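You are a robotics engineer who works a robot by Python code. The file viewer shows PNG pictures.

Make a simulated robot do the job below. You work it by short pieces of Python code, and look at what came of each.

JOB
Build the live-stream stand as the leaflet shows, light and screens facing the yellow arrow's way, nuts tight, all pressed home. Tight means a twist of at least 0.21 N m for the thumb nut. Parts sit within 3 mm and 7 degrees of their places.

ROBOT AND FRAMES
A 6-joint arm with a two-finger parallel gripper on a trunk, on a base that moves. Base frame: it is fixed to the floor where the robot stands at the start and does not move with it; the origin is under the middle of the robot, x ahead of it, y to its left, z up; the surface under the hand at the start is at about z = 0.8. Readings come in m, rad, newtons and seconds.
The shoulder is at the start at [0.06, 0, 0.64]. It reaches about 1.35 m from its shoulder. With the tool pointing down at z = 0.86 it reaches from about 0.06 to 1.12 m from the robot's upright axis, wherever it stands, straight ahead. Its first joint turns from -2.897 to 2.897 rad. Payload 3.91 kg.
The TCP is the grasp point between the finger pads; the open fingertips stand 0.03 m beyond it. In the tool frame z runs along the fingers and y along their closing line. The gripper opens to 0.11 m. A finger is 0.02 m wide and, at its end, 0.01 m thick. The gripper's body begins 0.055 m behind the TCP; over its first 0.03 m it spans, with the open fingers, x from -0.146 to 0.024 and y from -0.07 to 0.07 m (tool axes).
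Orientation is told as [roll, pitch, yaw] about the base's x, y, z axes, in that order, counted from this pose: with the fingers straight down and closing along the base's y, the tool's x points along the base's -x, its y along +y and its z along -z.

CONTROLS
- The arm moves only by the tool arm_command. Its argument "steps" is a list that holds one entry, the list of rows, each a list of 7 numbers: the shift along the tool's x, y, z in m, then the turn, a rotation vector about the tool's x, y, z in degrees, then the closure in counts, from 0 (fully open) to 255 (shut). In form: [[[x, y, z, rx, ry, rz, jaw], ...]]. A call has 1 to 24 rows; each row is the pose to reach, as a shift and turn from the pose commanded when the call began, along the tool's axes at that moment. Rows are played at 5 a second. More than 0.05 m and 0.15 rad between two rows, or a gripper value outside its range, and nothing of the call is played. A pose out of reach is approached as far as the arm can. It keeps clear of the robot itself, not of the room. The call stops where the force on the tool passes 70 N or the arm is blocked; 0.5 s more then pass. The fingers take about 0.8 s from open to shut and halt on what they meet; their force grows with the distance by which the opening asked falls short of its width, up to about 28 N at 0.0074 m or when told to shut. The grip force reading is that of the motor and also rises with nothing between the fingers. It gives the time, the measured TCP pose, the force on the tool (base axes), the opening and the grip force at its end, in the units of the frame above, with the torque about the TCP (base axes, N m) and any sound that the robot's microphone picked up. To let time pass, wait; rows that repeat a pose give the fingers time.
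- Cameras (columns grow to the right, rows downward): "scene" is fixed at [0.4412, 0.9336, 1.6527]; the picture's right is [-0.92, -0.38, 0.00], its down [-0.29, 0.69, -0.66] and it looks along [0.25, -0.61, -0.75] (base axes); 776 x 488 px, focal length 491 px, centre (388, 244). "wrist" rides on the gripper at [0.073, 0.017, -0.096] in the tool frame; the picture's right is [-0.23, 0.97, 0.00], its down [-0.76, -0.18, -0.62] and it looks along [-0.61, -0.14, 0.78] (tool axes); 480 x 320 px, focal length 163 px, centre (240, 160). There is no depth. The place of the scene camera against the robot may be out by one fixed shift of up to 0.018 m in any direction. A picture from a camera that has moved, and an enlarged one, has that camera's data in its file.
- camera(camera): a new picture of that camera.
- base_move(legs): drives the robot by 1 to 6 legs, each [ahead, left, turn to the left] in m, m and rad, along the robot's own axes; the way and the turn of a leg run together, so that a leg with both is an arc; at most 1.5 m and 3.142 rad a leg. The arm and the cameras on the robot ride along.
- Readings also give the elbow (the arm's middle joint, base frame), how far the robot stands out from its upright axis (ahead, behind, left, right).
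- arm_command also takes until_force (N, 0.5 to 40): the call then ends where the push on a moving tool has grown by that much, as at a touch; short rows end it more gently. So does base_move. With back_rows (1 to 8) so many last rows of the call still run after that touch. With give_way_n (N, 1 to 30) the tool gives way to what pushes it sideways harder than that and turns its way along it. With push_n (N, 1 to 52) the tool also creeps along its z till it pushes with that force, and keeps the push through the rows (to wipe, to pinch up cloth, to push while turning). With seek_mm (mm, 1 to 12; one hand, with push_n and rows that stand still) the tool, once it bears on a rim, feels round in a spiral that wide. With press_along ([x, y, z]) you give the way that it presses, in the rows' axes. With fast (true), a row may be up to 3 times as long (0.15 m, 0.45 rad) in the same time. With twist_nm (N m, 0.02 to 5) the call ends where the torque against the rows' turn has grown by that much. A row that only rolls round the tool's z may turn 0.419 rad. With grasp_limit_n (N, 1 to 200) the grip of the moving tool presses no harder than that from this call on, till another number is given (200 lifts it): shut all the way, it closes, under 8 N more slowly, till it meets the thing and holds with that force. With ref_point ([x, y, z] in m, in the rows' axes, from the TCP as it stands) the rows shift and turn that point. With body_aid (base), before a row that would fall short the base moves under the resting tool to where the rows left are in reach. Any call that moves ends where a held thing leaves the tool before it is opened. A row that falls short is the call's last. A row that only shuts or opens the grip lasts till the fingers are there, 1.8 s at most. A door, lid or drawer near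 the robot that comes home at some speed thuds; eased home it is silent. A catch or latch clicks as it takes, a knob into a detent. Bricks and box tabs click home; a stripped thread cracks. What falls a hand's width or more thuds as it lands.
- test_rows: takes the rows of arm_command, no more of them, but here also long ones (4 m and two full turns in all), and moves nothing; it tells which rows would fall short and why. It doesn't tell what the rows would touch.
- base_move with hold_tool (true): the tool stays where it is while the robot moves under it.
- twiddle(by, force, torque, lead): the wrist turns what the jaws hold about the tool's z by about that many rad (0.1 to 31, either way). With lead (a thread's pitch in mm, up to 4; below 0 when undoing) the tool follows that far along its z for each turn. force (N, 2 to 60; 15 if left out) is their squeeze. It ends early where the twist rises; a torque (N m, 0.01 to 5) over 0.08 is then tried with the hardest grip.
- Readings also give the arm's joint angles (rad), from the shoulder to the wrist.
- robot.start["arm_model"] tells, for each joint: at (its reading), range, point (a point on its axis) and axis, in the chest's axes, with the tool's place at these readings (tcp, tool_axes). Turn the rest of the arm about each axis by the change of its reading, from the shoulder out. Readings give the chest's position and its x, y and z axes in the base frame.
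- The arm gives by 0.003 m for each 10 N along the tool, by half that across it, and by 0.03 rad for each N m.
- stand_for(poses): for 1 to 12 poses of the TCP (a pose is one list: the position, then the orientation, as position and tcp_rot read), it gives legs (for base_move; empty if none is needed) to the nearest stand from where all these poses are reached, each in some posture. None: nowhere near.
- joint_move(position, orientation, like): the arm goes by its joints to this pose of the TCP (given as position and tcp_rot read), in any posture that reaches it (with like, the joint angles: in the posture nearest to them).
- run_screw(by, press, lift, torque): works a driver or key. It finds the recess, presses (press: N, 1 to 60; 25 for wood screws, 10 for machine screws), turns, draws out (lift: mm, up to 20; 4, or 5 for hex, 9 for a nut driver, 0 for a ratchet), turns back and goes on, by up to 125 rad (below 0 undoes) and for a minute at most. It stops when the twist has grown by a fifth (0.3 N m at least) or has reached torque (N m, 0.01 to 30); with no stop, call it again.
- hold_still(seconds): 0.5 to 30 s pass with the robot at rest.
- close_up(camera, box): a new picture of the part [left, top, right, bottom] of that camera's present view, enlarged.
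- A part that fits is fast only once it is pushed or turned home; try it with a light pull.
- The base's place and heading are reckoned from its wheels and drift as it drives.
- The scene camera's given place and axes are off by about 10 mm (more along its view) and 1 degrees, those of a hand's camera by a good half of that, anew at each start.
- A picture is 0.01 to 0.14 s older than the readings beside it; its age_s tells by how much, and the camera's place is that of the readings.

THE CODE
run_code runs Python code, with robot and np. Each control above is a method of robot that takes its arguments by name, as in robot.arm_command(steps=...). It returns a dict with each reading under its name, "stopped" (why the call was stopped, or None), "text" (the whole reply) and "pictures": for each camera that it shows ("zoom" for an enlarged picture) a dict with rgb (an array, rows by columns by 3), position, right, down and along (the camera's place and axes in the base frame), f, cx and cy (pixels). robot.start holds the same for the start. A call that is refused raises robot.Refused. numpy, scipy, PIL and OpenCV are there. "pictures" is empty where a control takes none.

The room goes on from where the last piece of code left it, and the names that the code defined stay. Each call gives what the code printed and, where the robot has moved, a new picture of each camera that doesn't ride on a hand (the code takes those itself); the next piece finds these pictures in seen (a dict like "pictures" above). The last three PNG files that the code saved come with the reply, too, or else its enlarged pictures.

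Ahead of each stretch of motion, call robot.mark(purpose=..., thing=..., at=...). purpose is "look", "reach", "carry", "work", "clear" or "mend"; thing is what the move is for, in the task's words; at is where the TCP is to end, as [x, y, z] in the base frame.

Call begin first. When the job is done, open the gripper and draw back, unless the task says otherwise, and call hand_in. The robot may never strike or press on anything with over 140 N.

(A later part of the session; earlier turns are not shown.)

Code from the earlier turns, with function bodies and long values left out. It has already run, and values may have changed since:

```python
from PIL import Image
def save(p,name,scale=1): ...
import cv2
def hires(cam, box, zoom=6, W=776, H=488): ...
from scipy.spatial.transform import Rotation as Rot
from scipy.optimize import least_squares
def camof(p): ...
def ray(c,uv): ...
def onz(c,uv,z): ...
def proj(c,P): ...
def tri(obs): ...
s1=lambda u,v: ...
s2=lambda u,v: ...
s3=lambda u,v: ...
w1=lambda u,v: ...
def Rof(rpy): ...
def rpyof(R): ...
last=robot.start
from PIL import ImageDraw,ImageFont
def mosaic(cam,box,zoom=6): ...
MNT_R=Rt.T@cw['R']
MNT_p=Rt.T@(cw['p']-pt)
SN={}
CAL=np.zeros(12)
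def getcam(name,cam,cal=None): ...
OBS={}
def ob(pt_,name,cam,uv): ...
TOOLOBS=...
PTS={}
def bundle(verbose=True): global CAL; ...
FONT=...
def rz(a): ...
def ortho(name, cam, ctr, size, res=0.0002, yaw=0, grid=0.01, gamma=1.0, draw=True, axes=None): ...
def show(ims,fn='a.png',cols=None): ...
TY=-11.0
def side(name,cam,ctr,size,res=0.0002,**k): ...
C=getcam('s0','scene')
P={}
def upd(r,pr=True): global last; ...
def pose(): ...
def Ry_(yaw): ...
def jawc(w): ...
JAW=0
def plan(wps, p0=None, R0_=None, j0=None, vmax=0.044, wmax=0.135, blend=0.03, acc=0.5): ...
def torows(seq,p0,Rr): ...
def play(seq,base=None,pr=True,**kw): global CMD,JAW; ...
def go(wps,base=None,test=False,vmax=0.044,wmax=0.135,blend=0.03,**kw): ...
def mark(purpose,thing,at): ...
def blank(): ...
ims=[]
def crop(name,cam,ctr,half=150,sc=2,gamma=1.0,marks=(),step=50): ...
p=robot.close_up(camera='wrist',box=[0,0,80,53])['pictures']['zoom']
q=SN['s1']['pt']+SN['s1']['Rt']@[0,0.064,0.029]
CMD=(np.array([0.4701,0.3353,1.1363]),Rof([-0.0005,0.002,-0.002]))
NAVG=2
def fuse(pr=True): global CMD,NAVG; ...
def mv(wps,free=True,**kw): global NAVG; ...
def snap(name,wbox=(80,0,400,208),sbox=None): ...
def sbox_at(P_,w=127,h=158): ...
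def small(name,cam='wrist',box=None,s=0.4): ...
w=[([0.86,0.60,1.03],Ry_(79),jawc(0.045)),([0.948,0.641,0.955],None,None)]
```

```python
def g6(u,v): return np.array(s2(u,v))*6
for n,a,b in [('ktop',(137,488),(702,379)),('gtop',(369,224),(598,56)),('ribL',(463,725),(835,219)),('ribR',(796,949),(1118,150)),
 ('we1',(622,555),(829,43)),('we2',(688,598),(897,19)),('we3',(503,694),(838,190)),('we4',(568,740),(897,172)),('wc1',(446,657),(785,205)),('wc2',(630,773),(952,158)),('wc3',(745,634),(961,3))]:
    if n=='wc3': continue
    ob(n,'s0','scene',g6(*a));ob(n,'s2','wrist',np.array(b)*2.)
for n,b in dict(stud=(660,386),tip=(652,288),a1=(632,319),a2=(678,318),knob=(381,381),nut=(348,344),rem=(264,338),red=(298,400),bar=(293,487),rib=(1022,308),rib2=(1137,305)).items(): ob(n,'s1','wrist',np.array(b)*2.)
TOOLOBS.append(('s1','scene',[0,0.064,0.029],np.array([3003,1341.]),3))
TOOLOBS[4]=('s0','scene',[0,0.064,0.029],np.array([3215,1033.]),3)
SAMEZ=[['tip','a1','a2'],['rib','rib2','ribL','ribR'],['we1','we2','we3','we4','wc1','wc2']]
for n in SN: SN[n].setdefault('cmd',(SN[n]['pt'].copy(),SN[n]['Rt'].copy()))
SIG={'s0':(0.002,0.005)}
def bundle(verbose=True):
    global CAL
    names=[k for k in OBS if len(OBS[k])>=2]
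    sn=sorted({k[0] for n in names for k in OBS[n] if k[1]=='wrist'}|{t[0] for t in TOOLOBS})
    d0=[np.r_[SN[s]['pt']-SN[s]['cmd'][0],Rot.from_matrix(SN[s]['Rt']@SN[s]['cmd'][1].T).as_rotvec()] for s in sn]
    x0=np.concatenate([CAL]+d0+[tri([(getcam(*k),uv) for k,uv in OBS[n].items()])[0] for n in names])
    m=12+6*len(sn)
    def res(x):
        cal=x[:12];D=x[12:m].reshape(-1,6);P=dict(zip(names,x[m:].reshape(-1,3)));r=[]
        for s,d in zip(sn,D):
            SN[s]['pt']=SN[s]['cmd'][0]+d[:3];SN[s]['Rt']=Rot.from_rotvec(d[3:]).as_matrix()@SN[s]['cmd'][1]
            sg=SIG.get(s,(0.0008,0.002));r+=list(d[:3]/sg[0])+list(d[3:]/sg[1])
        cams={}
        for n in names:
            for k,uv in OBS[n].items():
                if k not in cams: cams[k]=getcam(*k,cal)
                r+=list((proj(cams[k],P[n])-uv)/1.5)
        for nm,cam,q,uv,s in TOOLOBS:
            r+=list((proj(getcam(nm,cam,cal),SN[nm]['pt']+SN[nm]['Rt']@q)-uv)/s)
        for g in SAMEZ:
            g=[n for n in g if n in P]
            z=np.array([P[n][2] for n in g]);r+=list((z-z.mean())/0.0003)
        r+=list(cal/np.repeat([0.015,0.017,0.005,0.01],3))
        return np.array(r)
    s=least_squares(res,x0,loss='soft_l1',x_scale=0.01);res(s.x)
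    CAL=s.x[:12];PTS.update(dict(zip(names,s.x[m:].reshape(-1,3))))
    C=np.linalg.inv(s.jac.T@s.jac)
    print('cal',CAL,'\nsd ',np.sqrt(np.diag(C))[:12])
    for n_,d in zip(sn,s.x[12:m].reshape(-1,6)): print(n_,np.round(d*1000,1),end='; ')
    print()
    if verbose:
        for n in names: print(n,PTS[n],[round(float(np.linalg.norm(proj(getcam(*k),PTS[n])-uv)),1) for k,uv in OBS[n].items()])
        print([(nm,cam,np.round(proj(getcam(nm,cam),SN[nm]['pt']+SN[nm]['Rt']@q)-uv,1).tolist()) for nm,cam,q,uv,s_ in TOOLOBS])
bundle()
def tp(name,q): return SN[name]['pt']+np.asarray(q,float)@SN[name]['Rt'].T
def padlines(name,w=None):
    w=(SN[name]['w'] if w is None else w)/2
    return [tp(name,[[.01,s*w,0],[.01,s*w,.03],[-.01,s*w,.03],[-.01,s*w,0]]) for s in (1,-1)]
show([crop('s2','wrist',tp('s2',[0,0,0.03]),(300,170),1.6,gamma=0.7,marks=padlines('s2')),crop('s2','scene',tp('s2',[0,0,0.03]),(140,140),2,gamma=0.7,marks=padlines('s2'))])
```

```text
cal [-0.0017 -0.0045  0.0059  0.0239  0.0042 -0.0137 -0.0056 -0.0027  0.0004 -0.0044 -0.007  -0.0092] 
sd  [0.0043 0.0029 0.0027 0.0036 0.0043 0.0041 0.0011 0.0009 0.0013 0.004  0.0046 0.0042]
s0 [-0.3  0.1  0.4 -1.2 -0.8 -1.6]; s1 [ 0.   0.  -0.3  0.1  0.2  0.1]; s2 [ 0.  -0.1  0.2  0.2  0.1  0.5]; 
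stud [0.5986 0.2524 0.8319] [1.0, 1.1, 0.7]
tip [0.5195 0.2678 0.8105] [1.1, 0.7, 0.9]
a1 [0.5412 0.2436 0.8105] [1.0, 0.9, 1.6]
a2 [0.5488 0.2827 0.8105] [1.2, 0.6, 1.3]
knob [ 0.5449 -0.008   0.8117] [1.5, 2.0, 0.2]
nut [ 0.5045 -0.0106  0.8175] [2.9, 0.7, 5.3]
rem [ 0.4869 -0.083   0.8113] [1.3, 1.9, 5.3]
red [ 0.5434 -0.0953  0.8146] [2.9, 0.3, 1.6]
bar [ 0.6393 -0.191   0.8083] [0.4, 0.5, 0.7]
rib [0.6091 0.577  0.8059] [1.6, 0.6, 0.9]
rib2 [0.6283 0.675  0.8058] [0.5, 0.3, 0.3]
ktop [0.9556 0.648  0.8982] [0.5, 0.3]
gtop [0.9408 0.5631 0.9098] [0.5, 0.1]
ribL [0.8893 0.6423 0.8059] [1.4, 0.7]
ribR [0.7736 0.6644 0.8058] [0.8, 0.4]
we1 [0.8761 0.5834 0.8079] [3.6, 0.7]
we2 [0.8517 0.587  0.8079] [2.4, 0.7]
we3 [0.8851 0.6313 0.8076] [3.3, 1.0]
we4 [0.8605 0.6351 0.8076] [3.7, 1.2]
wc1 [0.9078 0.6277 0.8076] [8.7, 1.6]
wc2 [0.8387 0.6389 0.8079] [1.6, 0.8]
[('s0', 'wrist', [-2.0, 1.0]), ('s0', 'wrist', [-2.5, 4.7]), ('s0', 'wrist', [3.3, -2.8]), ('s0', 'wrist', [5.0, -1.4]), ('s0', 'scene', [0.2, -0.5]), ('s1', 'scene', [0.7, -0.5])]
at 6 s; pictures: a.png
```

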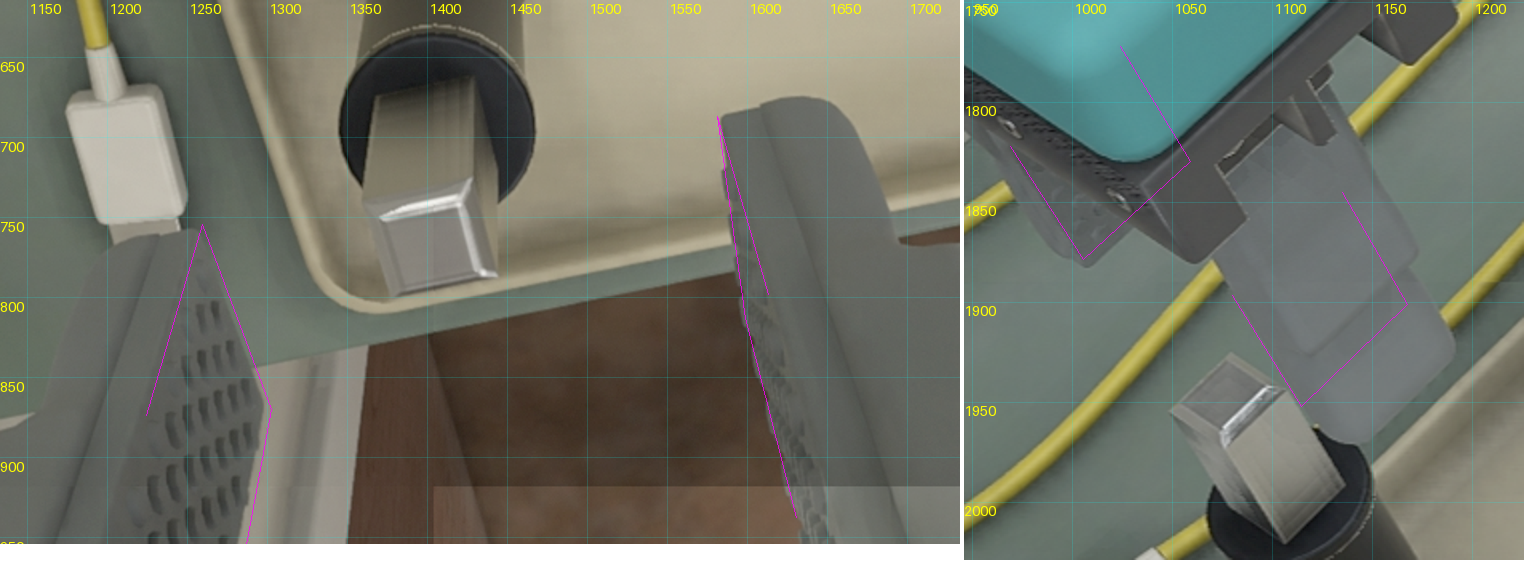

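```python
ob('ktop','s2','wrist',(1403,767.5));ob('ktop','s0','scene',(1078,1947.5))
del OBS['wc1'],OBS['nut']
TOOLOBS+=[('s2','scene',[0,0.0318,0.029],np.array([1169,1951.]),3),('s2','wrist',[0.01,0.0228,0.03],np.array([1583,686.]),4),('s2','wrist',[0.01,-0.0228,0.03],np.array([1257,755.]),4),('s2','wrist',[-0.01,-0.0228,0.03],np.array([1299,868.]),4)]
def automatch(n,ref,tgt,size=0.012,srch=0.003,res=0.0001,apply=True):
    P_=PTS[n] if n in PTS else None
    P_=onz(getcam(*ref),OBS[n][ref],P_[2])
    def g(k,sz):
        im=ortho(*k,P_,sz,res=res,draw=False).astype('f4');return cv2.GaussianBlur(im,(0,0),2.5)
    a=g(ref,size);b=g(tgt,size+2*srch)
    m=cv2.matchTemplate(b,a,cv2.TM_CCOEFF_NORMED);_,mx,_,(i,j)=cv2.minMaxLoc(m)
    dx=(i-srch/res)*res;dy=-(j-srch/res)*res
    uv=proj(getcam(*tgt),P_+[dx,dy,0])
    old=OBS[n].get(tgt)
    print(n,tgt[0],round(mx,2),None if old is None else np.round(uv-old,1),end=' | ')
    if apply and mx>0.75: OBS[n][tgt]=uv
for n in ['tip','a1','a2','rem','red','knob']:
    for s in ('s0','s1'): automatch(n,('s0','scene'),(s,'wrist'),size={'rem':0.022,'red':0.018}.get(n,0.012))
for n in ['we1','we2','we3','we4','wc2']: automatch(n,('s0','scene'),('s2','wrist'),size=0.008,srch=0.002,apply=False)
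print();bundle()
show([crop('s2','wrist',PTS['gtop'],(130,130),1.6,marks=[PTS['gtop']]),crop('s0','scene',PTS['gtop'],(60,60),3.4,marks=[PTS['gtop']]),crop('s0','scene',PTS['stud'],(60,60),3.4,marks=[PTS['stud']]),crop('s1','wrist',PTS['stud'],(60,60),3.4,marks=[PTS['stud']])])
```

```text
tip s0 0.99 [1.1 0.1] | tip s1 0.99 [-0.9 -0.3] | a1 s0 0.99 [-0.5  0.4] | a1 s1 0.99 [1.1 0.8] | a2 s0 0.99 [-0.1  0.4] | a2 s1 0.99 [ 0.5 -0.5] | rem s0 0.99 [1.6 1.3] | rem s1 0.99 [3.6 8.8] | red s0 0.99 [2.1 0.7] | red s1 1.0 [ 1.6 -0. ] | knob s0 0.84 [2.4 6.6] | knob s1 0.91 [0.  4.7] | we1 s2 0.37 [ 3.7 -0.6] | we2 s2 0.54 [-17.8  -2.2] | we3 s2 0.18 [1.2 9.2] | we4 s2 0.16 [-3.8 20.2] | wc2 s2 0.17 [3.  1.2] | 
cal [-0.0023 -0.0067  0.0064  0.0259  0.0015 -0.0145 -0.0053 -0.0028  0.0003 -0.0075 -0.0093 -0.007 ] 
sd  [0.004  0.0028 0.0027 0.0035 0.0041 0.0035 0.0009 0.0007 0.001  0.0038 0.0045 0.0037]
s0 [-0.1  0.3  0.7 -1.1  0.2 -1.7]; s1 [ 0.2  0.  -0.   0.5 -0.  -0.3]; s2 [-0.2 -0.  -0.1  0.2 -0.1  0.5]; 
stud [0.5992 0.2532 0.833 ] [1.7, 1.3, 1.0]
tip [0.5201 0.2689 0.8119] [0.1, 0.3, 0.2]
a1 [0.542  0.2446 0.8119] [0.7, 0.2, 0.5]
a2 [0.5495 0.2837 0.8119] [0.6, 0.5, 0.2]
knob [ 0.5459 -0.0051  0.8148] [0.6, 0.5, 0.4]
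rem [ 0.4881 -0.0811  0.8119] [0.3, 0.1, 0.3]
red [ 0.5437 -0.0934  0.8144] [0.8, 0.4, 0.4]
bar [ 0.6399 -0.1918  0.8065] [1.6, 0.7, 0.7]
rib [0.61   0.5772 0.8088] [1.0, 0.7, 0.7]
rib2 [0.6295 0.675  0.8088] [0.9, 0.5, 0.7]
ktop [0.9551 0.6477 0.9023] [0.1, 0.1]
gtop [0.9396 0.5638 0.9146] [0.5, 0.1]
ribL [0.8892 0.642  0.8089] [3.3, 1.1]
ribR [0.7745 0.6643 0.8087] [1.5, 0.6]
we1 [0.8761 0.5839 0.8117] [4.0, 0.7]
we2 [0.852  0.5875 0.8117] [1.4, 0.5]
we3 [0.885  0.6311 0.8115] [2.6, 1.1]
we4 [0.8608 0.6348 0.8115] [5.0, 1.2]
wc2 [0.8392 0.6387 0.8116] [0.4, 0.3]
[('s0', 'wrist', [-3.8, -0.9]), ('s0', 'wrist', [-4.0, 2.6]), ('s0', 'wrist', [2.8, -2.1]), ('s0', 'wrist', [4.8, -1.1]), ('s0', 'scene', [0.8, -0.2]), ('s1', 'scene', [1.1, 0.9]), ('s2', 'scene', [-3.3, -3.9]), ('s2', 'wrist', [-2.8, -0.3]), ('s2', 'wrist', [2.0, -0.5]), ('s2', 'wrist', [3.4, 1.7])]
at 6 s; pictures: a.png
```

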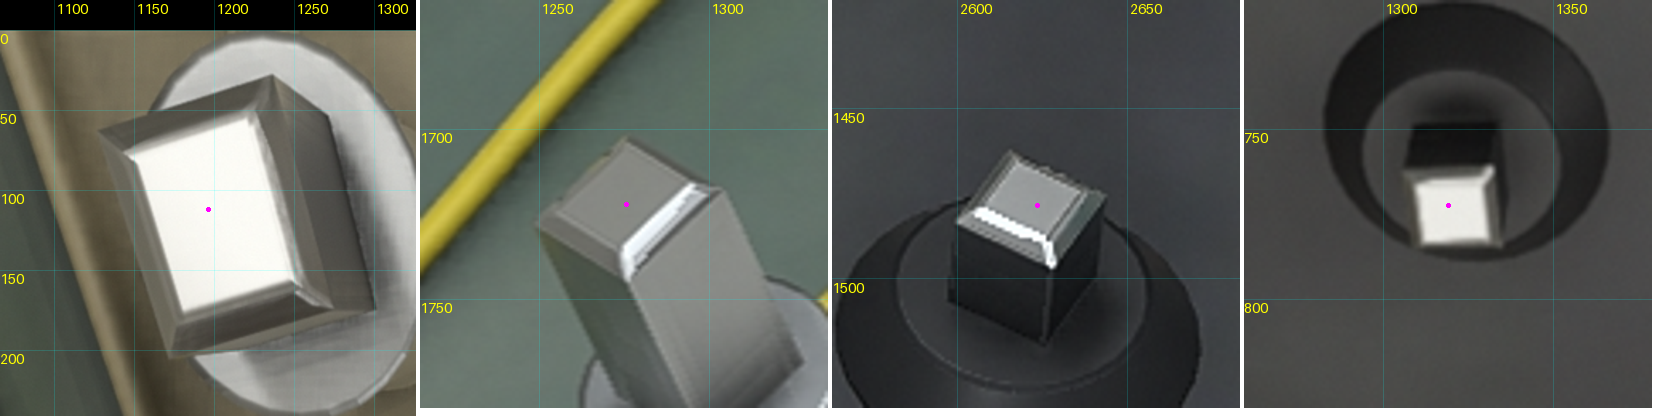

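```python
ob('stud','s0','scene',(2622,1476));ob('stud','s1','wrist',(1320,774));OBS['stud'][('s0','wrist')]+=[0,1.5]
ob('gtop','s0','scene',(1275,1720));ob('gtop','s2','wrist',(1197,114))
bundle(False);print(PTS['ktop'],PTS['stud'],PTS['gtop'])
k=PTS['ktop'].copy()
mark('reach','black pole',[k[0],k[1],0.907])
mv([([k[0],k[1],0.935],Ry_(79),jawc(0.034)),([k[0],k[1],0.907],None,None)],vmax=0.02,blend=0.01)
snap('s3',wbox=(80,0,400,160),sbox=sbox_at([0.955,0.648,0.88],127,79))
def circ(c,r,n=40,A=None):
    t=np.linspace(0,2*np.pi,n+1);A=np.eye(3) if A is None else A
    return np.array(c,float)+r*(np.cos(t)[:,None]*A[:,0]+np.sin(t)[:,None]*A[:,1])
def rect(c,a,b=None,yaw=TY,A=None):
    b=a if b is None else b;A=rz(yaw) if A is None else A
    return np.array(c,float)+np.array([[1,1,0],[1,-1,0],[-1,-1,0],[-1,1,0],[1,1,0]])*[a/2,b/2,0]@A.T
mk=[rect(k,0.009),circ(k-[0,0,0.028],0.012),circ(k-[0,0,0.098],0.012)]
show([crop('s3','wrist',k-[0,0,0.03],(230,230),1.3,gamma=0.7,marks=mk+padlines('s3')),crop('s3','scene',k-[0,0,0.04],(150,150),2,gamma=0.7,marks=mk+padlines('s3'))])
```

```text
cal [-0.0024 -0.0066  0.0064  0.0257  0.0015 -0.0144 -0.0053 -0.0028  0.0003 -0.0073 -0.0093 -0.0071] 
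sd  [0.004  0.0028 0.0027 0.0035 0.0041 0.0035 0.0009 0.0007 0.001  0.0038 0.0045 0.0037]
s0 [-0.1  0.3  0.7 -1.1  0.2 -1.7]; s1 [ 0.2  0.  -0.   0.5  0.  -0.3]; s2 [-0.2 -0.  -0.1  0.2 -0.2  0.5]; 
[0.9551 0.6477 0.9023] [0.5997 0.253  0.8335] [0.9393 0.5641 0.9161]
t 7.8 p [0.9555, 0.6472, 0.9086] rpy [-0.17 -0.17 78.78] F [-0.8, -0.4, -0.3] T [-0.04, -0.03, 0.0] w 0.0342 0.1 | None ["joints allow a turn about the tool's z of: [3.84, -2.094]"]
read-cmd mm [ 0.4 -0.5  1.6] mrad [ 2.4 -3.5 -3.8]
cam-cmd mm [0.4 1.  1.1] mrad [ 0.1  1.6 -1.8]
at 8 s; pictures: scene, a.png
```

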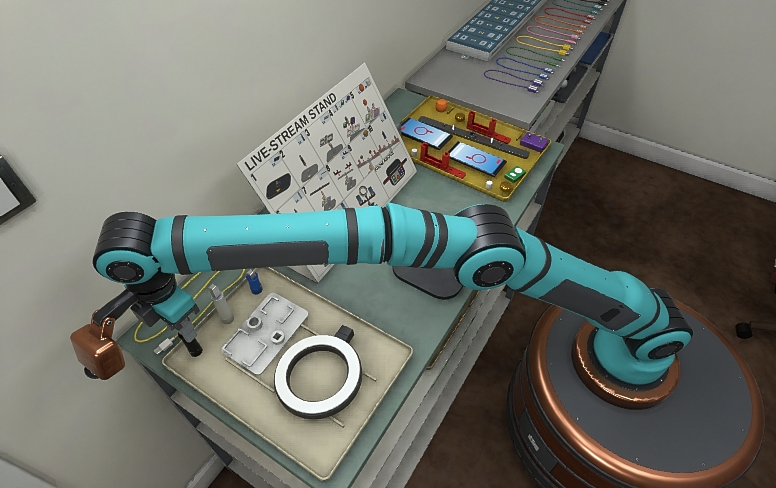

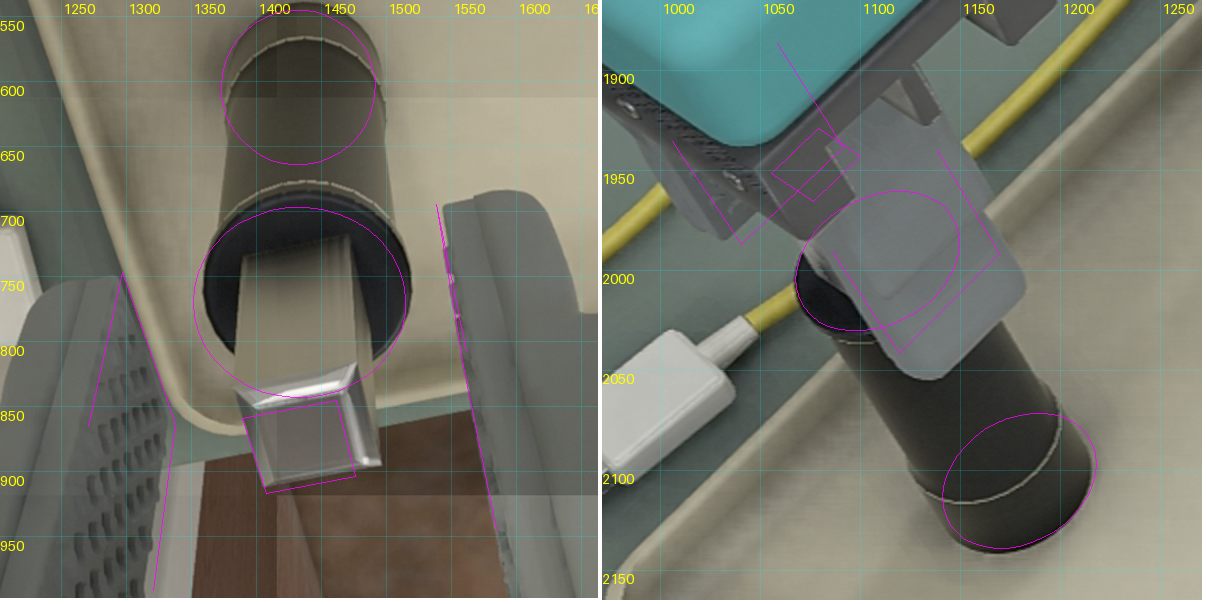

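```python
ob('ktop','s3','wrist',(1437.7,872.5))
TOOLOBS+=[('s3','scene',[0,0.0171+0.009,0.029],np.array([1160.5,2033.]),3),('s3','wrist',[0.01,0.0171,0.03],np.array([1542,694.]),4),('s3','wrist',[0.01,-0.0171,0.03],np.array([1295,748.]),4)]
bundle(False)
def intool(name,P_): return (np.asarray(P_)-SN[name]['pt'])@SN[name]['Rt']
q=intool('s3',PTS['ktop']);print(PTS['ktop'],q)
show([crop('s3','wrist',PTS['ktop']-[0,0,0.03],(150,230),1.2,gamma=0.7,marks=[rect(PTS['ktop'],0.009),circ(PTS['ktop']-[0,0,0.028],0.012),circ(PTS['ktop']-[0,0,0.098],0.012)])])
```

```text
cal [-0.0014 -0.0073  0.0058  0.0259  0.0021 -0.0154 -0.0054 -0.0029  0.0003 -0.0078 -0.0085 -0.0061] 
sd  [0.0038 0.0027 0.0027 0.0035 0.0039 0.0032 0.0008 0.0006 0.0009 0.0036 0.0041 0.0034]
s0 [-0.1  0.4  0.7 -1.2  0.2 -1.7]; s1 [ 0.3 -0.  -0.   0.4 -0.1 -0.3]; s2 [-0.7 -0.5 -0.2  0.1 -0.   0.4]; s3 [ 0.3  0.5  0.1  0.  -0.  -0. ]; 
[0.9545 0.647  0.9025] [0.0012 0.0008 0.005 ]
at 8 s; pictures: a.png
```

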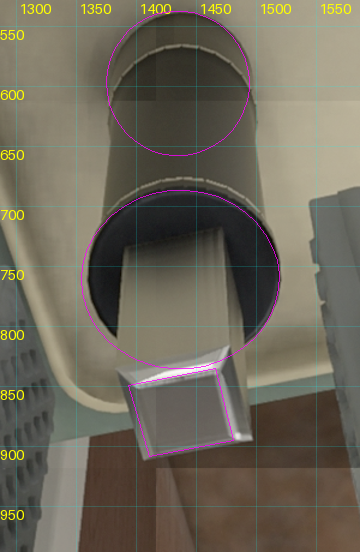

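```python
def grip(j=255,n=2,**kw):
    global JAW
    r=upd(robot.arm_command(steps=[[[0,0,0,0,0,0,j]]*n],**kw));JAW=j;return r
def rel(dx=0,dy=0,dz=0): return CMD[0]+CMD[1]@np.array([dx,dy,dz])
p1=rel(0.0012,0.0010,0.0015)
play([(p1,CMD[1],JAW),(p1,CMD[1],JAW),(p1,CMD[1],255),(p1,CMD[1],255)],base=CMD)
assert 0.007<last['gripper_width']<0.014
st=PTS['stud']
mark('carry','black pole',[st[0],st[1],0.921])
w=[(p1+[0,0,0.05],None),([0.87,0.62,0.99],None),([st[0],st[1],0.985],Ry_(TY)),([st[0],st[1],0.941],None)]
mv(w)
snap('s4',wbox=(160,0,400,160),sbox=sbox_at([st[0],st[1],0.87]))
b=tp('s4',[0,0,0.1015])
mk=[rect(st,0.009),circ(st-[0,0,0.015],0.013),circ(b,0.012),circ(tp('s4',[0,0,0.0315]),0.012)]
show([crop('s4','wrist',st+[0,0,0.03],(170,230),1.4,gamma=0.7,marks=mk),crop('s4','scene',st+[0,0,0.035],(110,160),2,gamma=0.7,marks=mk+padlines('s4',0.012))])
```

```text
t 9.1 p [0.9546, 0.6474, 0.9071] rpy [-0.17 -0.17 78.78] F [0.2, 0.1, 0.2] T [0.01, -0.01, 0.0] w 0.0112 27.8 | None ['mean force: [-0.08, -0.13, 0.22]', "joints allow a turn about the tool's z of: [3.84, -2.094]"]
t 13.8 p [0.6004, 0.2529, 0.9415] rpy [  0.06   0.29 -10.77] F [0.6, 0.1, 0.1] T [0.02, 0.0, 0.0] w 0.0111 27.7 | None ["joints allow a turn about the tool's z of: [2.443, -3.316]"]
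read-cmd mm [ 1.1 -0.2  0.5] mrad [1.9 4.7 4. ]
cam-cmd mm [-0.7  1.4  0.2] mrad [1.7 6.1 0.7]
at 14 s; pictures: scene, a.png
```

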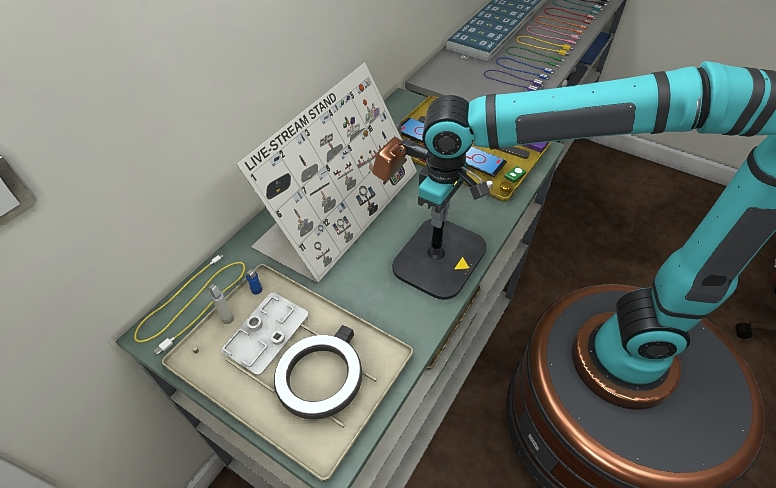

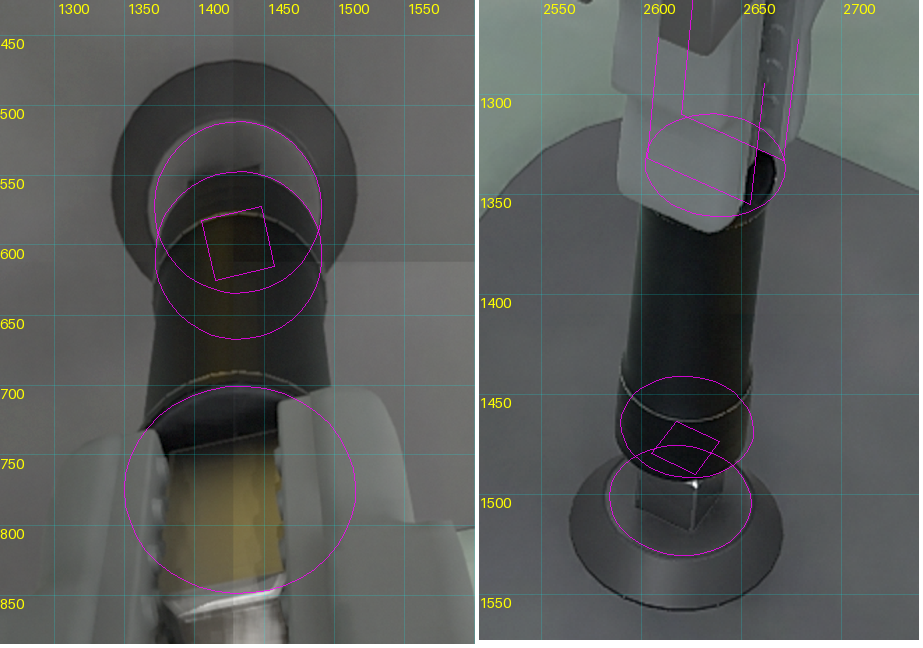

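```python
def gray(name,cam): 
    return SN[name][cam]
def edgepts(name,cam,curve,tang,srch=7,sign=0,thr=2.0):
    c=getcam(name,cam);uv=proj(c,curve);t=proj(c,curve+1e-4*tang)-uv;t/=np.linalg.norm(t,axis=1)[:,None]
    n=np.stack([t[:,1],-t[:,0]],1);s=np.arange(-srch-2,srch+2.01,0.5)
    prof=0
    for k in (-2,-1,0,1,2):
        X=(uv[:,None]+k*t[:,None]+s[None,:,None]*n[:,None]-0.5).astype('f4')
        prof=prof+cv2.remap(SN[name][cam],X[...,0],X[...,1],cv2.INTER_LINEAR).astype('f4')/5
    g=np.linalg.norm(prof[:,4:]-prof[:,:-4],axis=2)
    s2_=s[2:-2];g=g*np.exp(-0.5*(s2_/(1.5*srch))**2)
    i=np.clip(g.argmax(1),1,g.shape[1]-2);a=np.arange(len(i))
    den=g[a,i-1]-2*g[a,i]+g[a,i+1];off=np.clip(0.5*(g[a,i-1]-g[a,i+1])/np.where(np.abs(den)<1e-6,-1,den),-1,1)
    return uv+(s2_[i]+0.5*off)[:,None]*n,n,g[a,i]>thr
def fitcirc(views,c,r,free='xy',srch=7,pr=True,A=None):
    # views: (name,cam,a0,a1): arc in degrees, 0 = toward that camera
    c=np.array(c,float);A=np.eye(3) if A is None else A
    def par(x):
        cc=c.copy();rr=r
        for k,v in zip(free,x):
            if k=='r': rr=r+v
            else: cc['xyz'.index(k)]+=v
        return cc,rr
    x=np.zeros(len(free))
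    for it in range(4):
        data=[]
        for name,cam,a0,a1 in views:
            cm=getcam(name,cam);d=(cm['p']-c)@A;t=np.arctan2(d[1],d[0])+np.radians(np.linspace(a0,a1,int(abs(a1-a0)/4)+2))
            e=np.cos(t)[:,None]*A[:,0]+np.sin(t)[:,None]*A[:,1];tg=-np.sin(t)[:,None]*A[:,0]+np.cos(t)[:,None]*A[:,1]
            cc,rr=par(x);uv,n,ok=edgepts(name,cam,cc+rr*e,tg,srch if it<2 else 3)
            data.append((cm,e[ok],uv[ok],n[ok]))
        def res(x):
            cc,rr=par(x);return np.concatenate([((proj(cm,cc+rr*e)-uv)*n).sum(1) for cm,e,uv,n in data])
        s=least_squares(res,x,loss='cauchy',f_scale=0.7,x_scale=0.001);x=s.x
    cc,rr=par(x)
    if pr: print('circle',cc,'r %.4f'%rr,'med res %.2f n %d'%(np.median(np.abs(s.fun)),len(s.fun)))
    return cc,rr
zb=PTS['tip'][2]
cS,_=fitcirc([('s0','scene',-170,170)],[st[0],st[1],zb],0.02,'xyr')
cW,_=fitcirc([('s4','wrist',-110,110)],[st[0],st[1],zb],0.02,'xyr')
fitcirc([('s0','scene',-120,120)],[*cS[:2],zb+0.007],0.0135,'zr')
pb,_=fitcirc([('s4','scene',-90,90),('s4','wrist',-80,80)],b,0.012,'xyz')
pb2,_=fitcirc([('s4','scene',-80,80),('s4','wrist',-70,70)],b+[0,0,0.018],0.012,'xyz')
pb3,_=fitcirc([('s4','scene',-90,90)],b,0.012,'xy')
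pb3,_=fitcirc([('s4','wrist',-80,80)],b,0.012,'xy')
blank()
```

```text
circle [0.5992 0.2544 0.8121] r 0.0198 med res 0.08 n 86
circle [0.5987 0.2528 0.8121] r 0.0196 med res 0.10 n 57
circle [0.5992 0.2544 0.8199] r 0.0134 med res 0.22 n 62
circle [0.6003 0.2529 0.8378] r 0.0120 med res 0.43 n 89
circle [0.6007 0.2527 0.854 ] r 0.0120 med res 0.28 n 79
circle [0.6003 0.2543 0.8396] r 0.0120 med res 0.10 n 47
circle [0.5997 0.2531 0.8396] r 0.0120 med res 0.57 n 42
at 14 s; pictures: a.png
```

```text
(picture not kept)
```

```python
p0=CMD[0]+[-0.0010,-0.0003,0]
zs=np.arange(1,11)*0.0025
seq=[(p0,CMD[1],255)]+[(p0-[0,0,z],CMD[1],255) for z in zs]
print(p0)
r=play(seq,base=CMD,until_force=8)
blank()
```

```text
[0.5985 0.2527 0.9411]
t 16.6 p [0.5981, 0.2521, 0.9223] rpy [  0.06   0.29 -10.77] F [-2.0, 0.8, 0.3] T [-0.01, 0.03, 0.0] w 0.0111 28.4 | stopped in row 11: the force on the tool changed by as much as was asked; the commanded pose now lies on the row's line, as far along as the tool got ["joints allow a turn about the tool's z of: [2.443, -3.316]", 'heard: snap', "stopped in row 11: the force on the tool changed by as much as was asked; the commanded pose now lies on the row's line, as far along as the tool got"]
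at 17 s; pictures: scene, a.png
```

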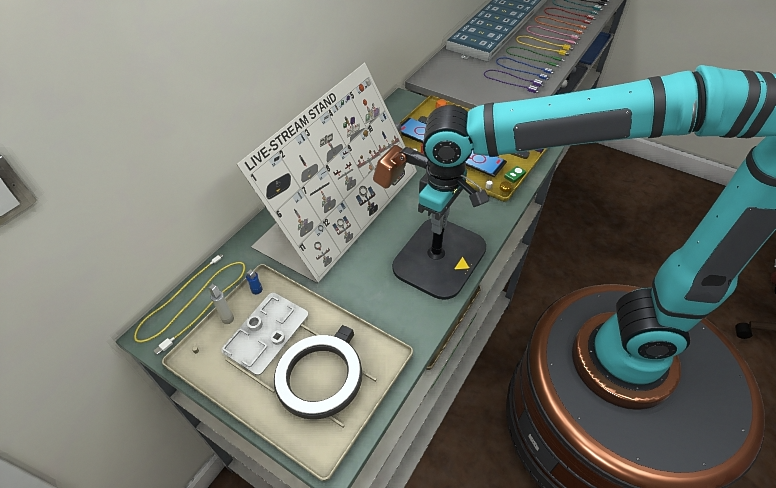

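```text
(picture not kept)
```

```python
CMD=(np.array([p0[0],p0[1],0.9220]),seq[0][1]);NAVG=4
def line(dz_list,d=np.array([0,0,-1.]),j=None,**kw):
    global CMD,NAVG
    b=CMD;n0=NAVG
    seq=[(b[0]+d*z,b[1],JAW if j is None else j) for z in dz_list]
    r=play(seq,base=b,**kw)
    if r['stopped']:
        s=(np.array(r['position'])-b[0])@d
        CMD=(b[0]+d*s,b[1]);NAVG=2
    return r
mark('work','black pole',CMD[0])
r=line([0.003,0.006,0.008,0.008,0.008])
r=line([-0.005,-0.0095,-0.0095,-0.0095])
blank()
```

```text
t 17.7 p [0.5981, 0.2521, 0.9223] rpy [  0.     0.29 -10.77] F [-4.5, -0.4, 21.0] T [-0.04, 0.11, -0.03] w 0.0111 28.0 | None ['mean force: [-3.91, -0.4, 20.05]', "joints allow a turn about the tool's z of: [2.443, -3.316]"]
t 18.6 p [0.5981, 0.2521, 0.9223] rpy [  0.     0.29 -10.77] F [-5.8, -0.2, -2.4] T [-0.02, -0.02, -0.03] w 0.0111 28.2 | None ['mean force: [-6.58, -0.12, -1.36]', "joints allow a turn about the tool's z of: [2.443, -3.316]"]
at 19 s; pictures: scene, a.png
```

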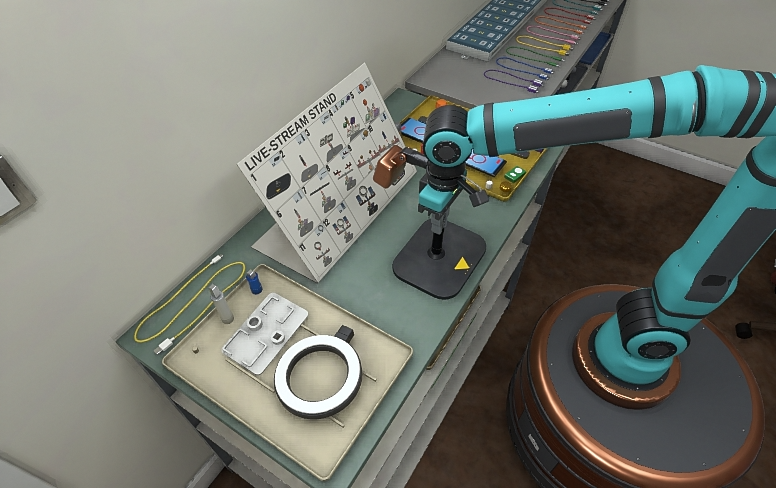

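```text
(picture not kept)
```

```python
snap('s5',wbox=(160,0,400,160),sbox=sbox_at([st[0],st[1],0.87]))
cS5,_=fitcirc([('s5','scene',-100,100)],cS,0.0198,'xy')
fitcirc([('s5','scene',-80,80)],[*cS[:2],0.836],0.012,'z')
fitcirc([('s5','wrist',-100,100)],cW,0.0196,'xy')
show([crop('s5','scene',st+[0,0,0.02],(90,130),2,gamma=0.7),ortho('s0','scene',[0.855,0.555,0.8115],(0.13,0.19),res=0.00025,yaw=TY),side('s0','scene',[0.826,0.566,0.815],(0.05,0.08),res=0.00015)])
```

```text
cam-cmd mm [-0.2 -1.6  0.1] mrad [1.2 3.3 1.8]
circle [0.5992 0.2543 0.8121] r 0.0198 med res 0.10 n 52
circle [0.5992 0.2544 0.8374] r 0.0120 med res 0.22 n 42
circle [0.5991 0.2527 0.8121] r 0.0196 med res 0.18 n 52
at 19 s; pictures: a.png
```

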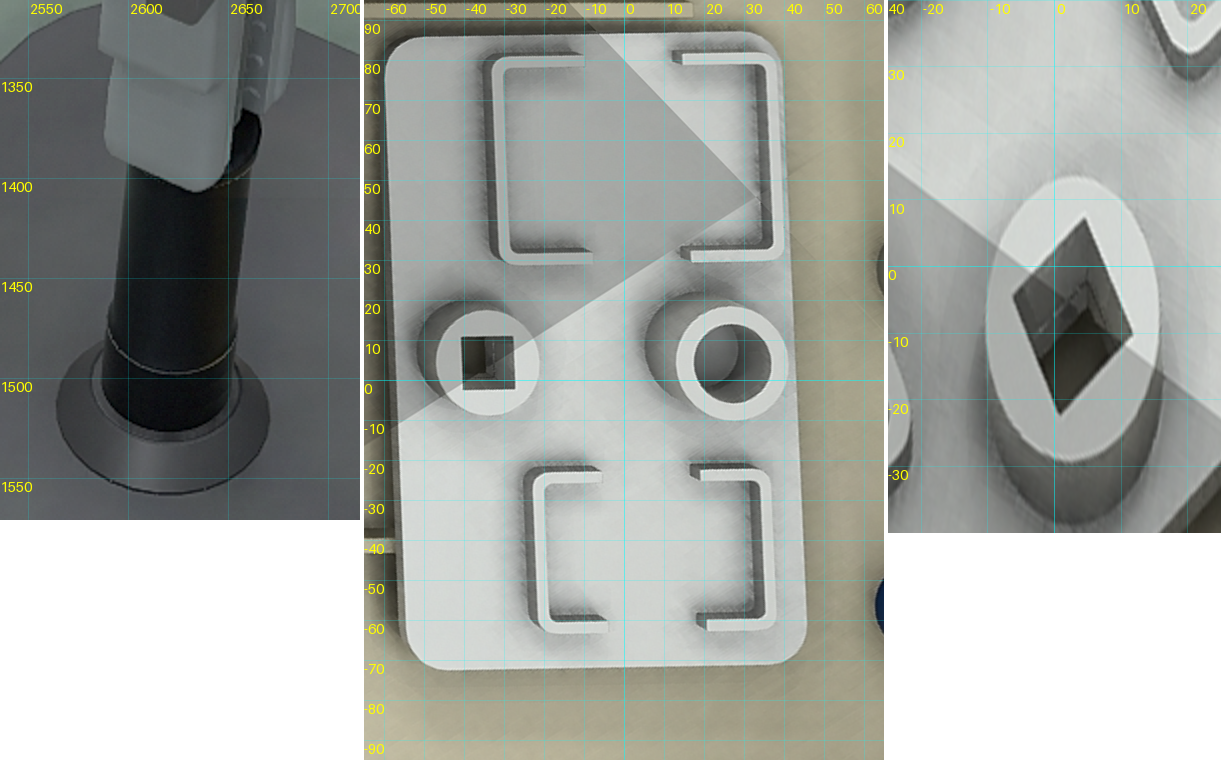

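```python
ob('cone','s0','scene',proj(getcam('s0','scene'),cS));ob('cone','s4','wrist',proj(getcam('s4','wrist'),cW))
c5,_=fitcirc([('s5','wrist',-100,100)],cW,0.0196,'xy',pr=False);ob('cone','s5','wrist',proj(getcam('s5','wrist'),c5))
for s in ('s0','s1'):
    c_,_=fitcirc([(s,'wrist',-150,150)],cW,0.0197,'xy');ob('cone',s,'wrist',proj(getcam(s,'wrist'),c_))
SAMEZ[0].append('cone')
TOOLOBS+=[('s4','scene',[0,0.0056+0.009,0.029],np.array([2616,1361.]),3)]
SIG['s5']=(0.0015,0.003)
bundle(False);print(PTS['cone'],PTS['stud'],PTS['we1'],PTS['rib'])
U=rz(TY);O=PTS['cone']*[1,1,0]
def T(u,v,z): return O+U@np.array([u,v,z])
def toT(P_): return (np.asarray(P_)-O)@U
C=getcam('s0','scene')
hub=onz(C,g6(821,570),0.817);hub,_=fitcirc([('s0','scene',-180,180)],hub,0.013,'xyr')
rc=onz(C,g6(1102,830),0.83);rc,rr=fitcirc([('s0','scene',-180,180)],rc,0.077,'xyr',srch=15)
print(toT(hub),toT(rc))
show([side('s0','scene',rc-[0,0,0.04],(0.2,0.2),res=0.0003,gamma=0.7),ortho('s0','scene',rc+[0,-0.02,0],(0.2,0.22),res=0.0003,yaw=TY,gamma=0.7)])
```

```text
circle [0.5993 0.2537 0.8121] r 0.0197 med res 0.07 n 77
circle [0.5992 0.2538 0.8121] r 0.0197 med res 0.04 n 77
cal [-0.0012 -0.0066  0.0063  0.0251  0.0028 -0.0155 -0.0055 -0.0027  0.0001 -0.0069 -0.008  -0.0061] 
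sd  [0.0034 0.0026 0.0023 0.003  0.0033 0.0027 0.0007 0.0006 0.0009 0.0033 0.0036 0.003 ]
s0 [-0.3 -0.   1.  -1.2  0.3 -1.8]; s1 [ 0.1 -0.2  0.2  0.2  0.1 -0.4]; s2 [-0.8 -0.6 -0.2 -0.1 -0.1  0.6]; s3 [ 0.3  0.3  0.   0.  -0.  -0. ]; s4 [ 0.2  0.4 -0.1  0.2 -0.3  0. ]; s5 [-0.1  0.4 -0.1  0.2  0.1  0. ]; 
[0.5989 0.2532 0.812 ] [0.599  0.2524 0.8337] [0.8755 0.5831 0.8118] [0.6097 0.5765 0.8088]
circle [0.8198 0.5678 0.817 ] r 0.0130 med res 0.41 n 92
circle [0.7092 0.6111 0.83  ] r 0.0759 med res 2.38 n 92
[0.1568 0.351  0.817 ] [0.04   0.3724 0.83  ]
at 19 s; pictures: a.png
```

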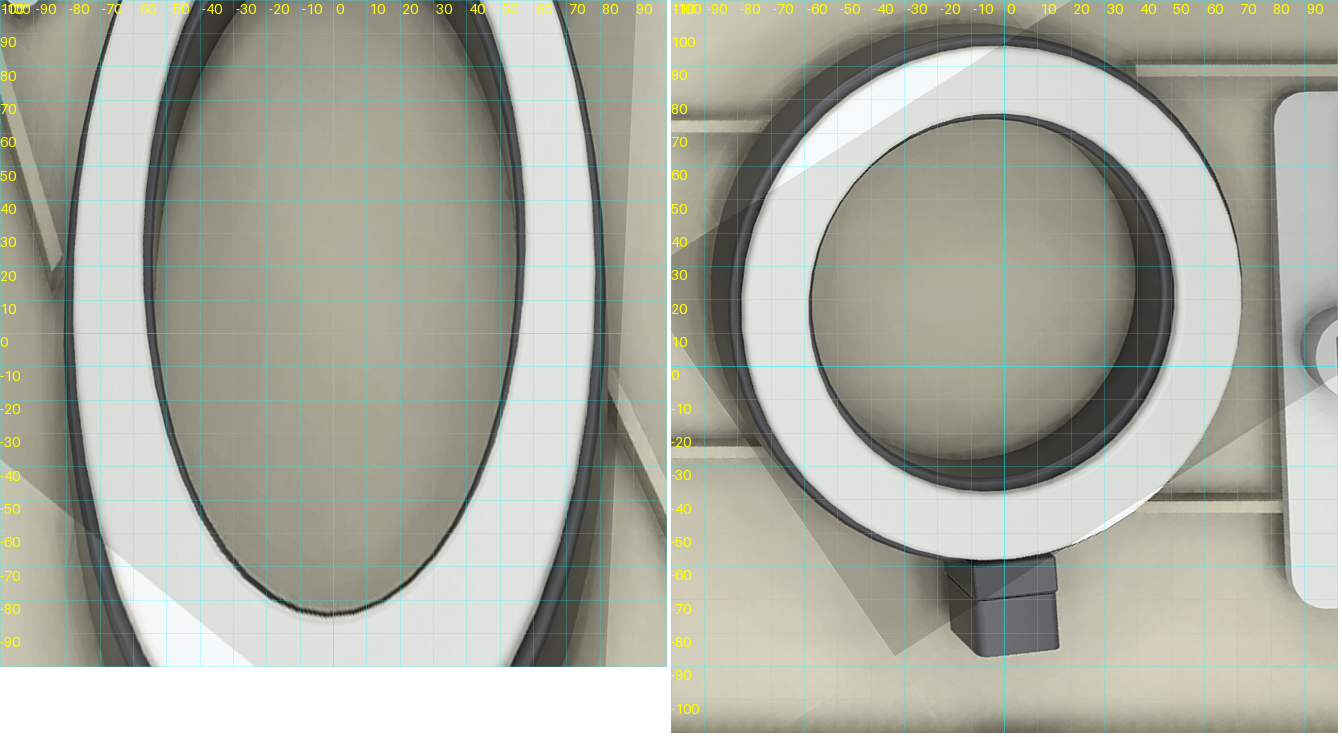

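```python
hub,_=fitcirc([('s0','scene',-180,180)],[hub[0]+0.0005,hub[1]-0.0005,0.818],0.013,'xy')
mark('clear','black pole',CMD[0]+[0,0,0.05])
J=jawc(0.04)
play([(CMD[0]-[0,0,0.001],CMD[1],jawc(0.02)),(CMD[0]-[0,0,0.001],CMD[1],J)],base=CMD,pr=False)
mark('reach','shelf',[hub[0],hub[1],0.84])
mv([(CMD[0]+[0,0,0.06],None,J),([hub[0]-0.03,hub[1]-0.02,0.97],Ry_(81)),([hub[0],hub[1],0.92],None),([hub[0],hub[1],0.872],None)])
snap('s6',wbox=(80,0,400,160),sbox=None)
mk=[circ(hub,0.013),rect(hub,0.013,yaw=-9)]
show([crop('s6','wrist',(1440,480),(900,470),0.7,marks=mk,step=100)])
```

```text
circle [0.8194 0.5682 0.818 ] r 0.0130 med res 0.38 n 92
t 24.5 p [0.8173, 0.5692, 0.8711] rpy [-0.17  0.23 80.96] F [0.9, 0.9, -0.1] T [0.01, -0.02, -0.02] w 0.04 0.0 | None ["joints allow a turn about the tool's z of: [3.84, -2.094]"]
read-cmd mm [-2.1  1.  -0.9] mrad [-4.4 -2.3 -0.7]
cam-cmd mm [-0.9  1.8  0.6] mrad [-4.9 -3.1  2.4]
at 25 s; pictures: scene, a.png
```

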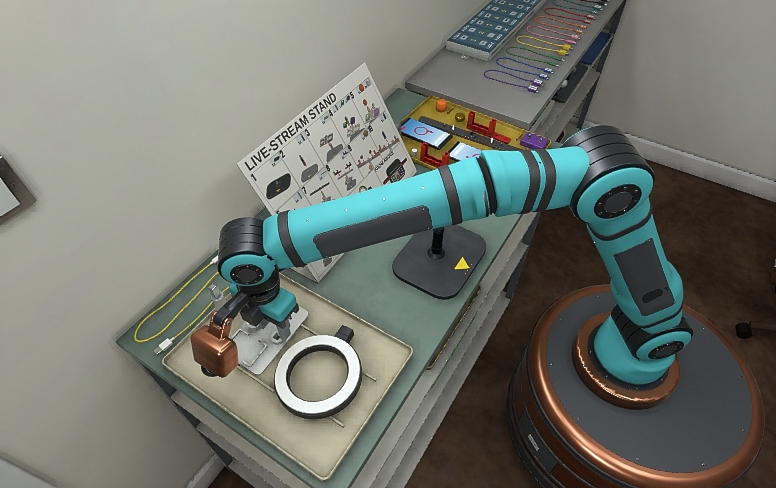

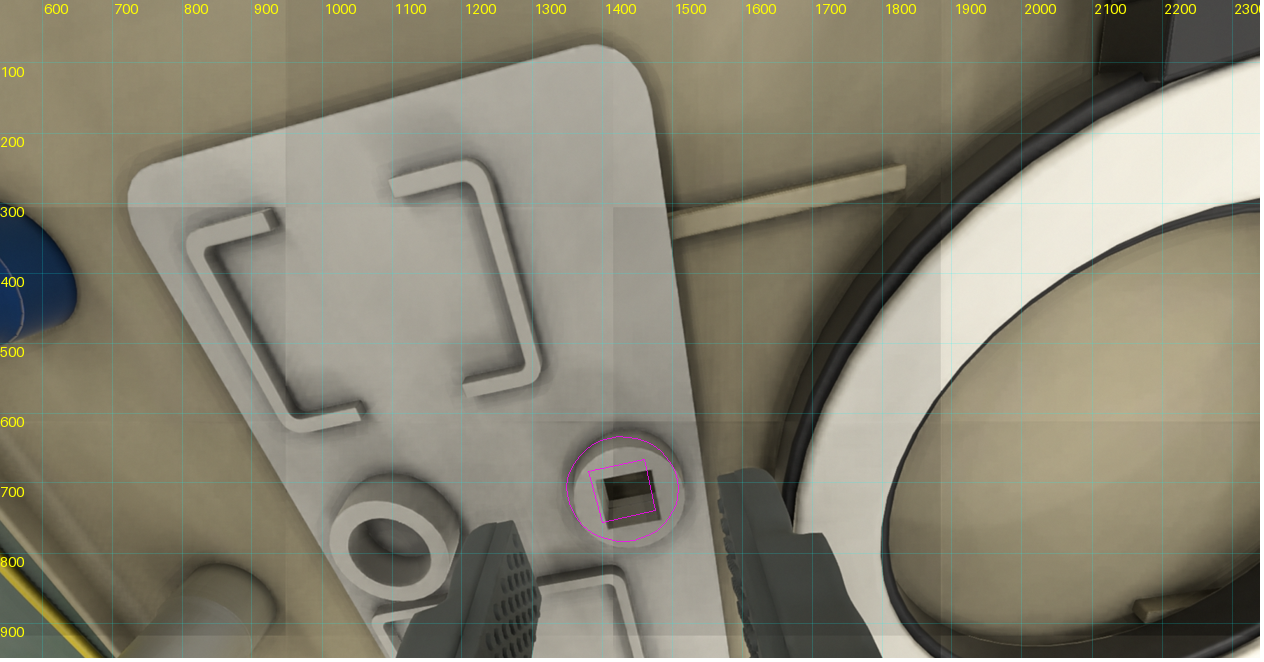

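```python
DEL=Rot.from_rotvec([0,0.005,0]).as_matrix()
def torows(seq,p0,Rr):
    Rr=Rr@DEL.T
    return [[*map(float,Rr.T@(p-p0)),*map(float,np.degrees(Rot.from_matrix(Rr.T@R@DEL.T).as_rotvec())),float(np.clip(round(j),0,255))] for p,R,j in seq]
CMD=(CMD[0],Rot.from_rotvec([-0.003,-0.0018,0.0005]).as_matrix()@CMD[1]);SN['s6']['cmd']=(SN['s6']['cmd'][0],CMD[1].copy());SN['s6']['Rt']=CMD[1].copy()
def circob(n,views,c,r,srch=10,**k):
    for name,cam,a0,a1 in views:
        c0=c[(name,cam)] if isinstance(c,dict) else c
        cc,rr=fitcirc([(name,cam,a0,a1)],c0,r,'xyr',srch=srch,**k);ob(n,name,cam,proj(getcam(name,cam),cc))
W6=getcam('s6','wrist');px=lambda x,y:(540+x/0.7,10+y/0.7)
circob('hub',[('s6','wrist',-180,180)],onz(W6,px(629,497),0.818),0.013,srch=5)
circob('hub',[('s0','scene',-180,180)],hub,0.013,srch=4)
circob('sock',[('s6','wrist',-180,180)],onz(W6,px(390,551),0.8225),0.014,srch=6)
circob('sock',[('s0','scene',-180,180)],onz(C,g6(659,469),0.8225),0.014,srch=5)
for n,a,b in [('we5',(828,315),(268,218)),('we6',(891,355),(392,186)),('we7',(748,410),(360,410)),('we8',(812,455),(465,390))]:
    ob(n,'s0','scene',g6(*a));ob(n,'s6','wrist',px(*b))
SAMEZ[2]+=['we5','we6','we7','we8']
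bundle(False)
for n in ['hub','sock','we5','we6','we7','we8']: print(n,PTS[n],[round(float(np.linalg.norm(proj(getcam(*k),PTS[n])-uv)),1) for k,uv in OBS[n].items()])
print(intool('s6',PTS['hub']),np.degrees(np.arctan2(*(PTS['sock']-PTS['hub'])[[1,0]])))
show([ortho('s6','wrist',PTS['hub']+[0.03,-0.03,-0.0065],(0.12,0.1),res=0.0002,yaw=-9),ortho('s6','wrist',PTS['hub'],(0.03,0.03),res=0.0001,yaw=-9,grid=0.005)])
```

```text
circle [0.8189 0.5706 0.818 ] r 0.0129 med res 0.49 n 92
circle [0.8193 0.5682 0.818 ] r 0.0130 med res 0.41 n 92
circle [0.8766 0.5601 0.8225] r 0.0138 med res 0.81 n 92
circle [0.8765 0.5585 0.8225] r 0.0140 med res 0.45 n 92
cal [-0.0006 -0.0074  0.0073  0.0267  0.0034 -0.0158 -0.0054 -0.0029 -0.0002 -0.009  -0.0076 -0.0053] 
sd  [0.0033 0.0025 0.0022 0.0029 0.0031 0.0027 0.0007 0.0006 0.0009 0.0031 0.0034 0.0029]
s0 [-0.3 -0.1  0.9 -1.4  0.7 -1.4]; s1 [ 0.2 -0.3  0.1  0.1  0.1 -0.1]; s2 [-0.7 -0.2 -0.2  0.4 -0.   0.2]; s3 [ 0.3  0.7  0.2  0.  -0.  -0. ]; s4 [ 0.1  0.5 -0.2  0.2 -0.3  0. ]; s5 [-0.2  0.7 -0.2  0.3  0.1  0. ]; s6 [ 0.1 -1.3 -0.1 -0.3  0.1 -0.2]; 
hub [0.8188 0.5689 0.8188] [0.3, 0.6]
sock [0.8768 0.5587 0.8221] [0.1, 0.3]
we5 [0.8622 0.4922 0.8124] [1.7, 0.3]
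we6 [0.8375 0.4967 0.8124] [2.5, 0.5]
we7 [0.8676 0.5289 0.8125] [1.3, 0.5]
we8 [0.8436 0.534  0.8123] [2.7, 0.6]
[-0.0019  0.0007  0.053 ] -9.995490901241263
at 25 s; pictures: a.png
```

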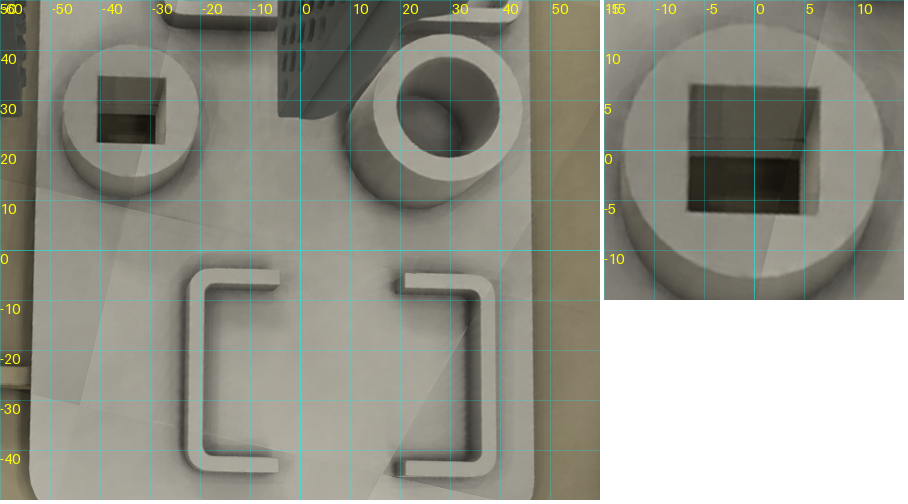

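```python
def desc(target,R=None,j=None,n=None,settle=0,**kw):
    # short straight, eased move ending on target
    return mv([(target,R,j)],vmax=0.02,blend=0.005,**kw)
def approach_grip(p1,R,jopen,jshut=255,vmax=0.02,via=None,**kw):
    w=([] if via is None else [(via,R,jopen)])+[(p1,R,jopen)]
    seq=plan(w,CMD[0],CMD[1],vmax=vmax,blend=0.008)
    seq+=[(p1,R,jopen),(p1,R,jshut),(p1,R,jshut)]
    return play(seq,base=CMD,**kw)
p1=rel(-0.0019,0.0007,0.0315)
approach_grip(p1,Ry_(80),J,via=p1+[0,0,0.015])
assert 0.021<last['gripper_width']<0.028
A=PTS['cone'].copy();print(A)
mark('carry','shelf',[A[0],A[1],0.9255])
mv([(p1+[0,0,0.05],None),(p1+[-0.04,-0.02,0.135],Ry_(65)),([A[0],A[1],0.99],Ry_(-101)),([A[0],A[1],0.961],None)])
snap('s7',wbox=(80,0,400,160),sbox=sbox_at([A[0],A[1],0.89],254,158))
h=tp('s7',[0,0,0.0215])
mk=[circ(h,0.013),rect(h,0.013),rect([A[0],A[1],0.918],0.009),circ([A[0],A[1],0.89],0.012),circ(A,0.02)]
show([crop('s7','wrist',h,(230,230),1.2,gamma=0.8,marks=mk),crop('s7','scene',h-[0,0,0.03],(300,230),1.2,gamma=0.8,marks=mk)])
```

```text
t 26.4 p [0.819, 0.5705, 0.8427] rpy [-0.06 -0.23 80.04] F [-0.3, -0.8, 5.5] T [-0.01, -0.06, 0.02] w 0.0243 27.7 | None ['mean force: [0.33, -0.16, 4.29]', "joints allow a turn about the tool's z of: [3.84, -2.094]"]
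[0.5988 0.2536 0.8118]
t 29.9 p [0.6994, 0.4182, 0.9828] rpy [-0.29 -0.11 -9.28] F [0.5, 0.3, -0.8] T [0.01, -0.01, -0.02] w 0.0245 27.7 | None ["joints allow a turn about the tool's z of: [2.269, -3.491]"]
t 34.0 p [0.6004, 0.253, 0.9636] rpy [  -0.34   -0.34 -100.96] F [-0.6, -0.4, -0.4] T [0.02, -0.06, 0.03] w 0.0245 27.6 | None ["joints allow a turn about the tool's z of: [0.873, -4.887]"]
read-cmd mm [ 1.6 -0.6  2.6] mrad [-4.7  7.   0.8]
cam-cmd mm [0.8 1.1 2.3] mrad [-2.5  1.8 -1.7]
at 34 s; pictures: scene, a.png
```

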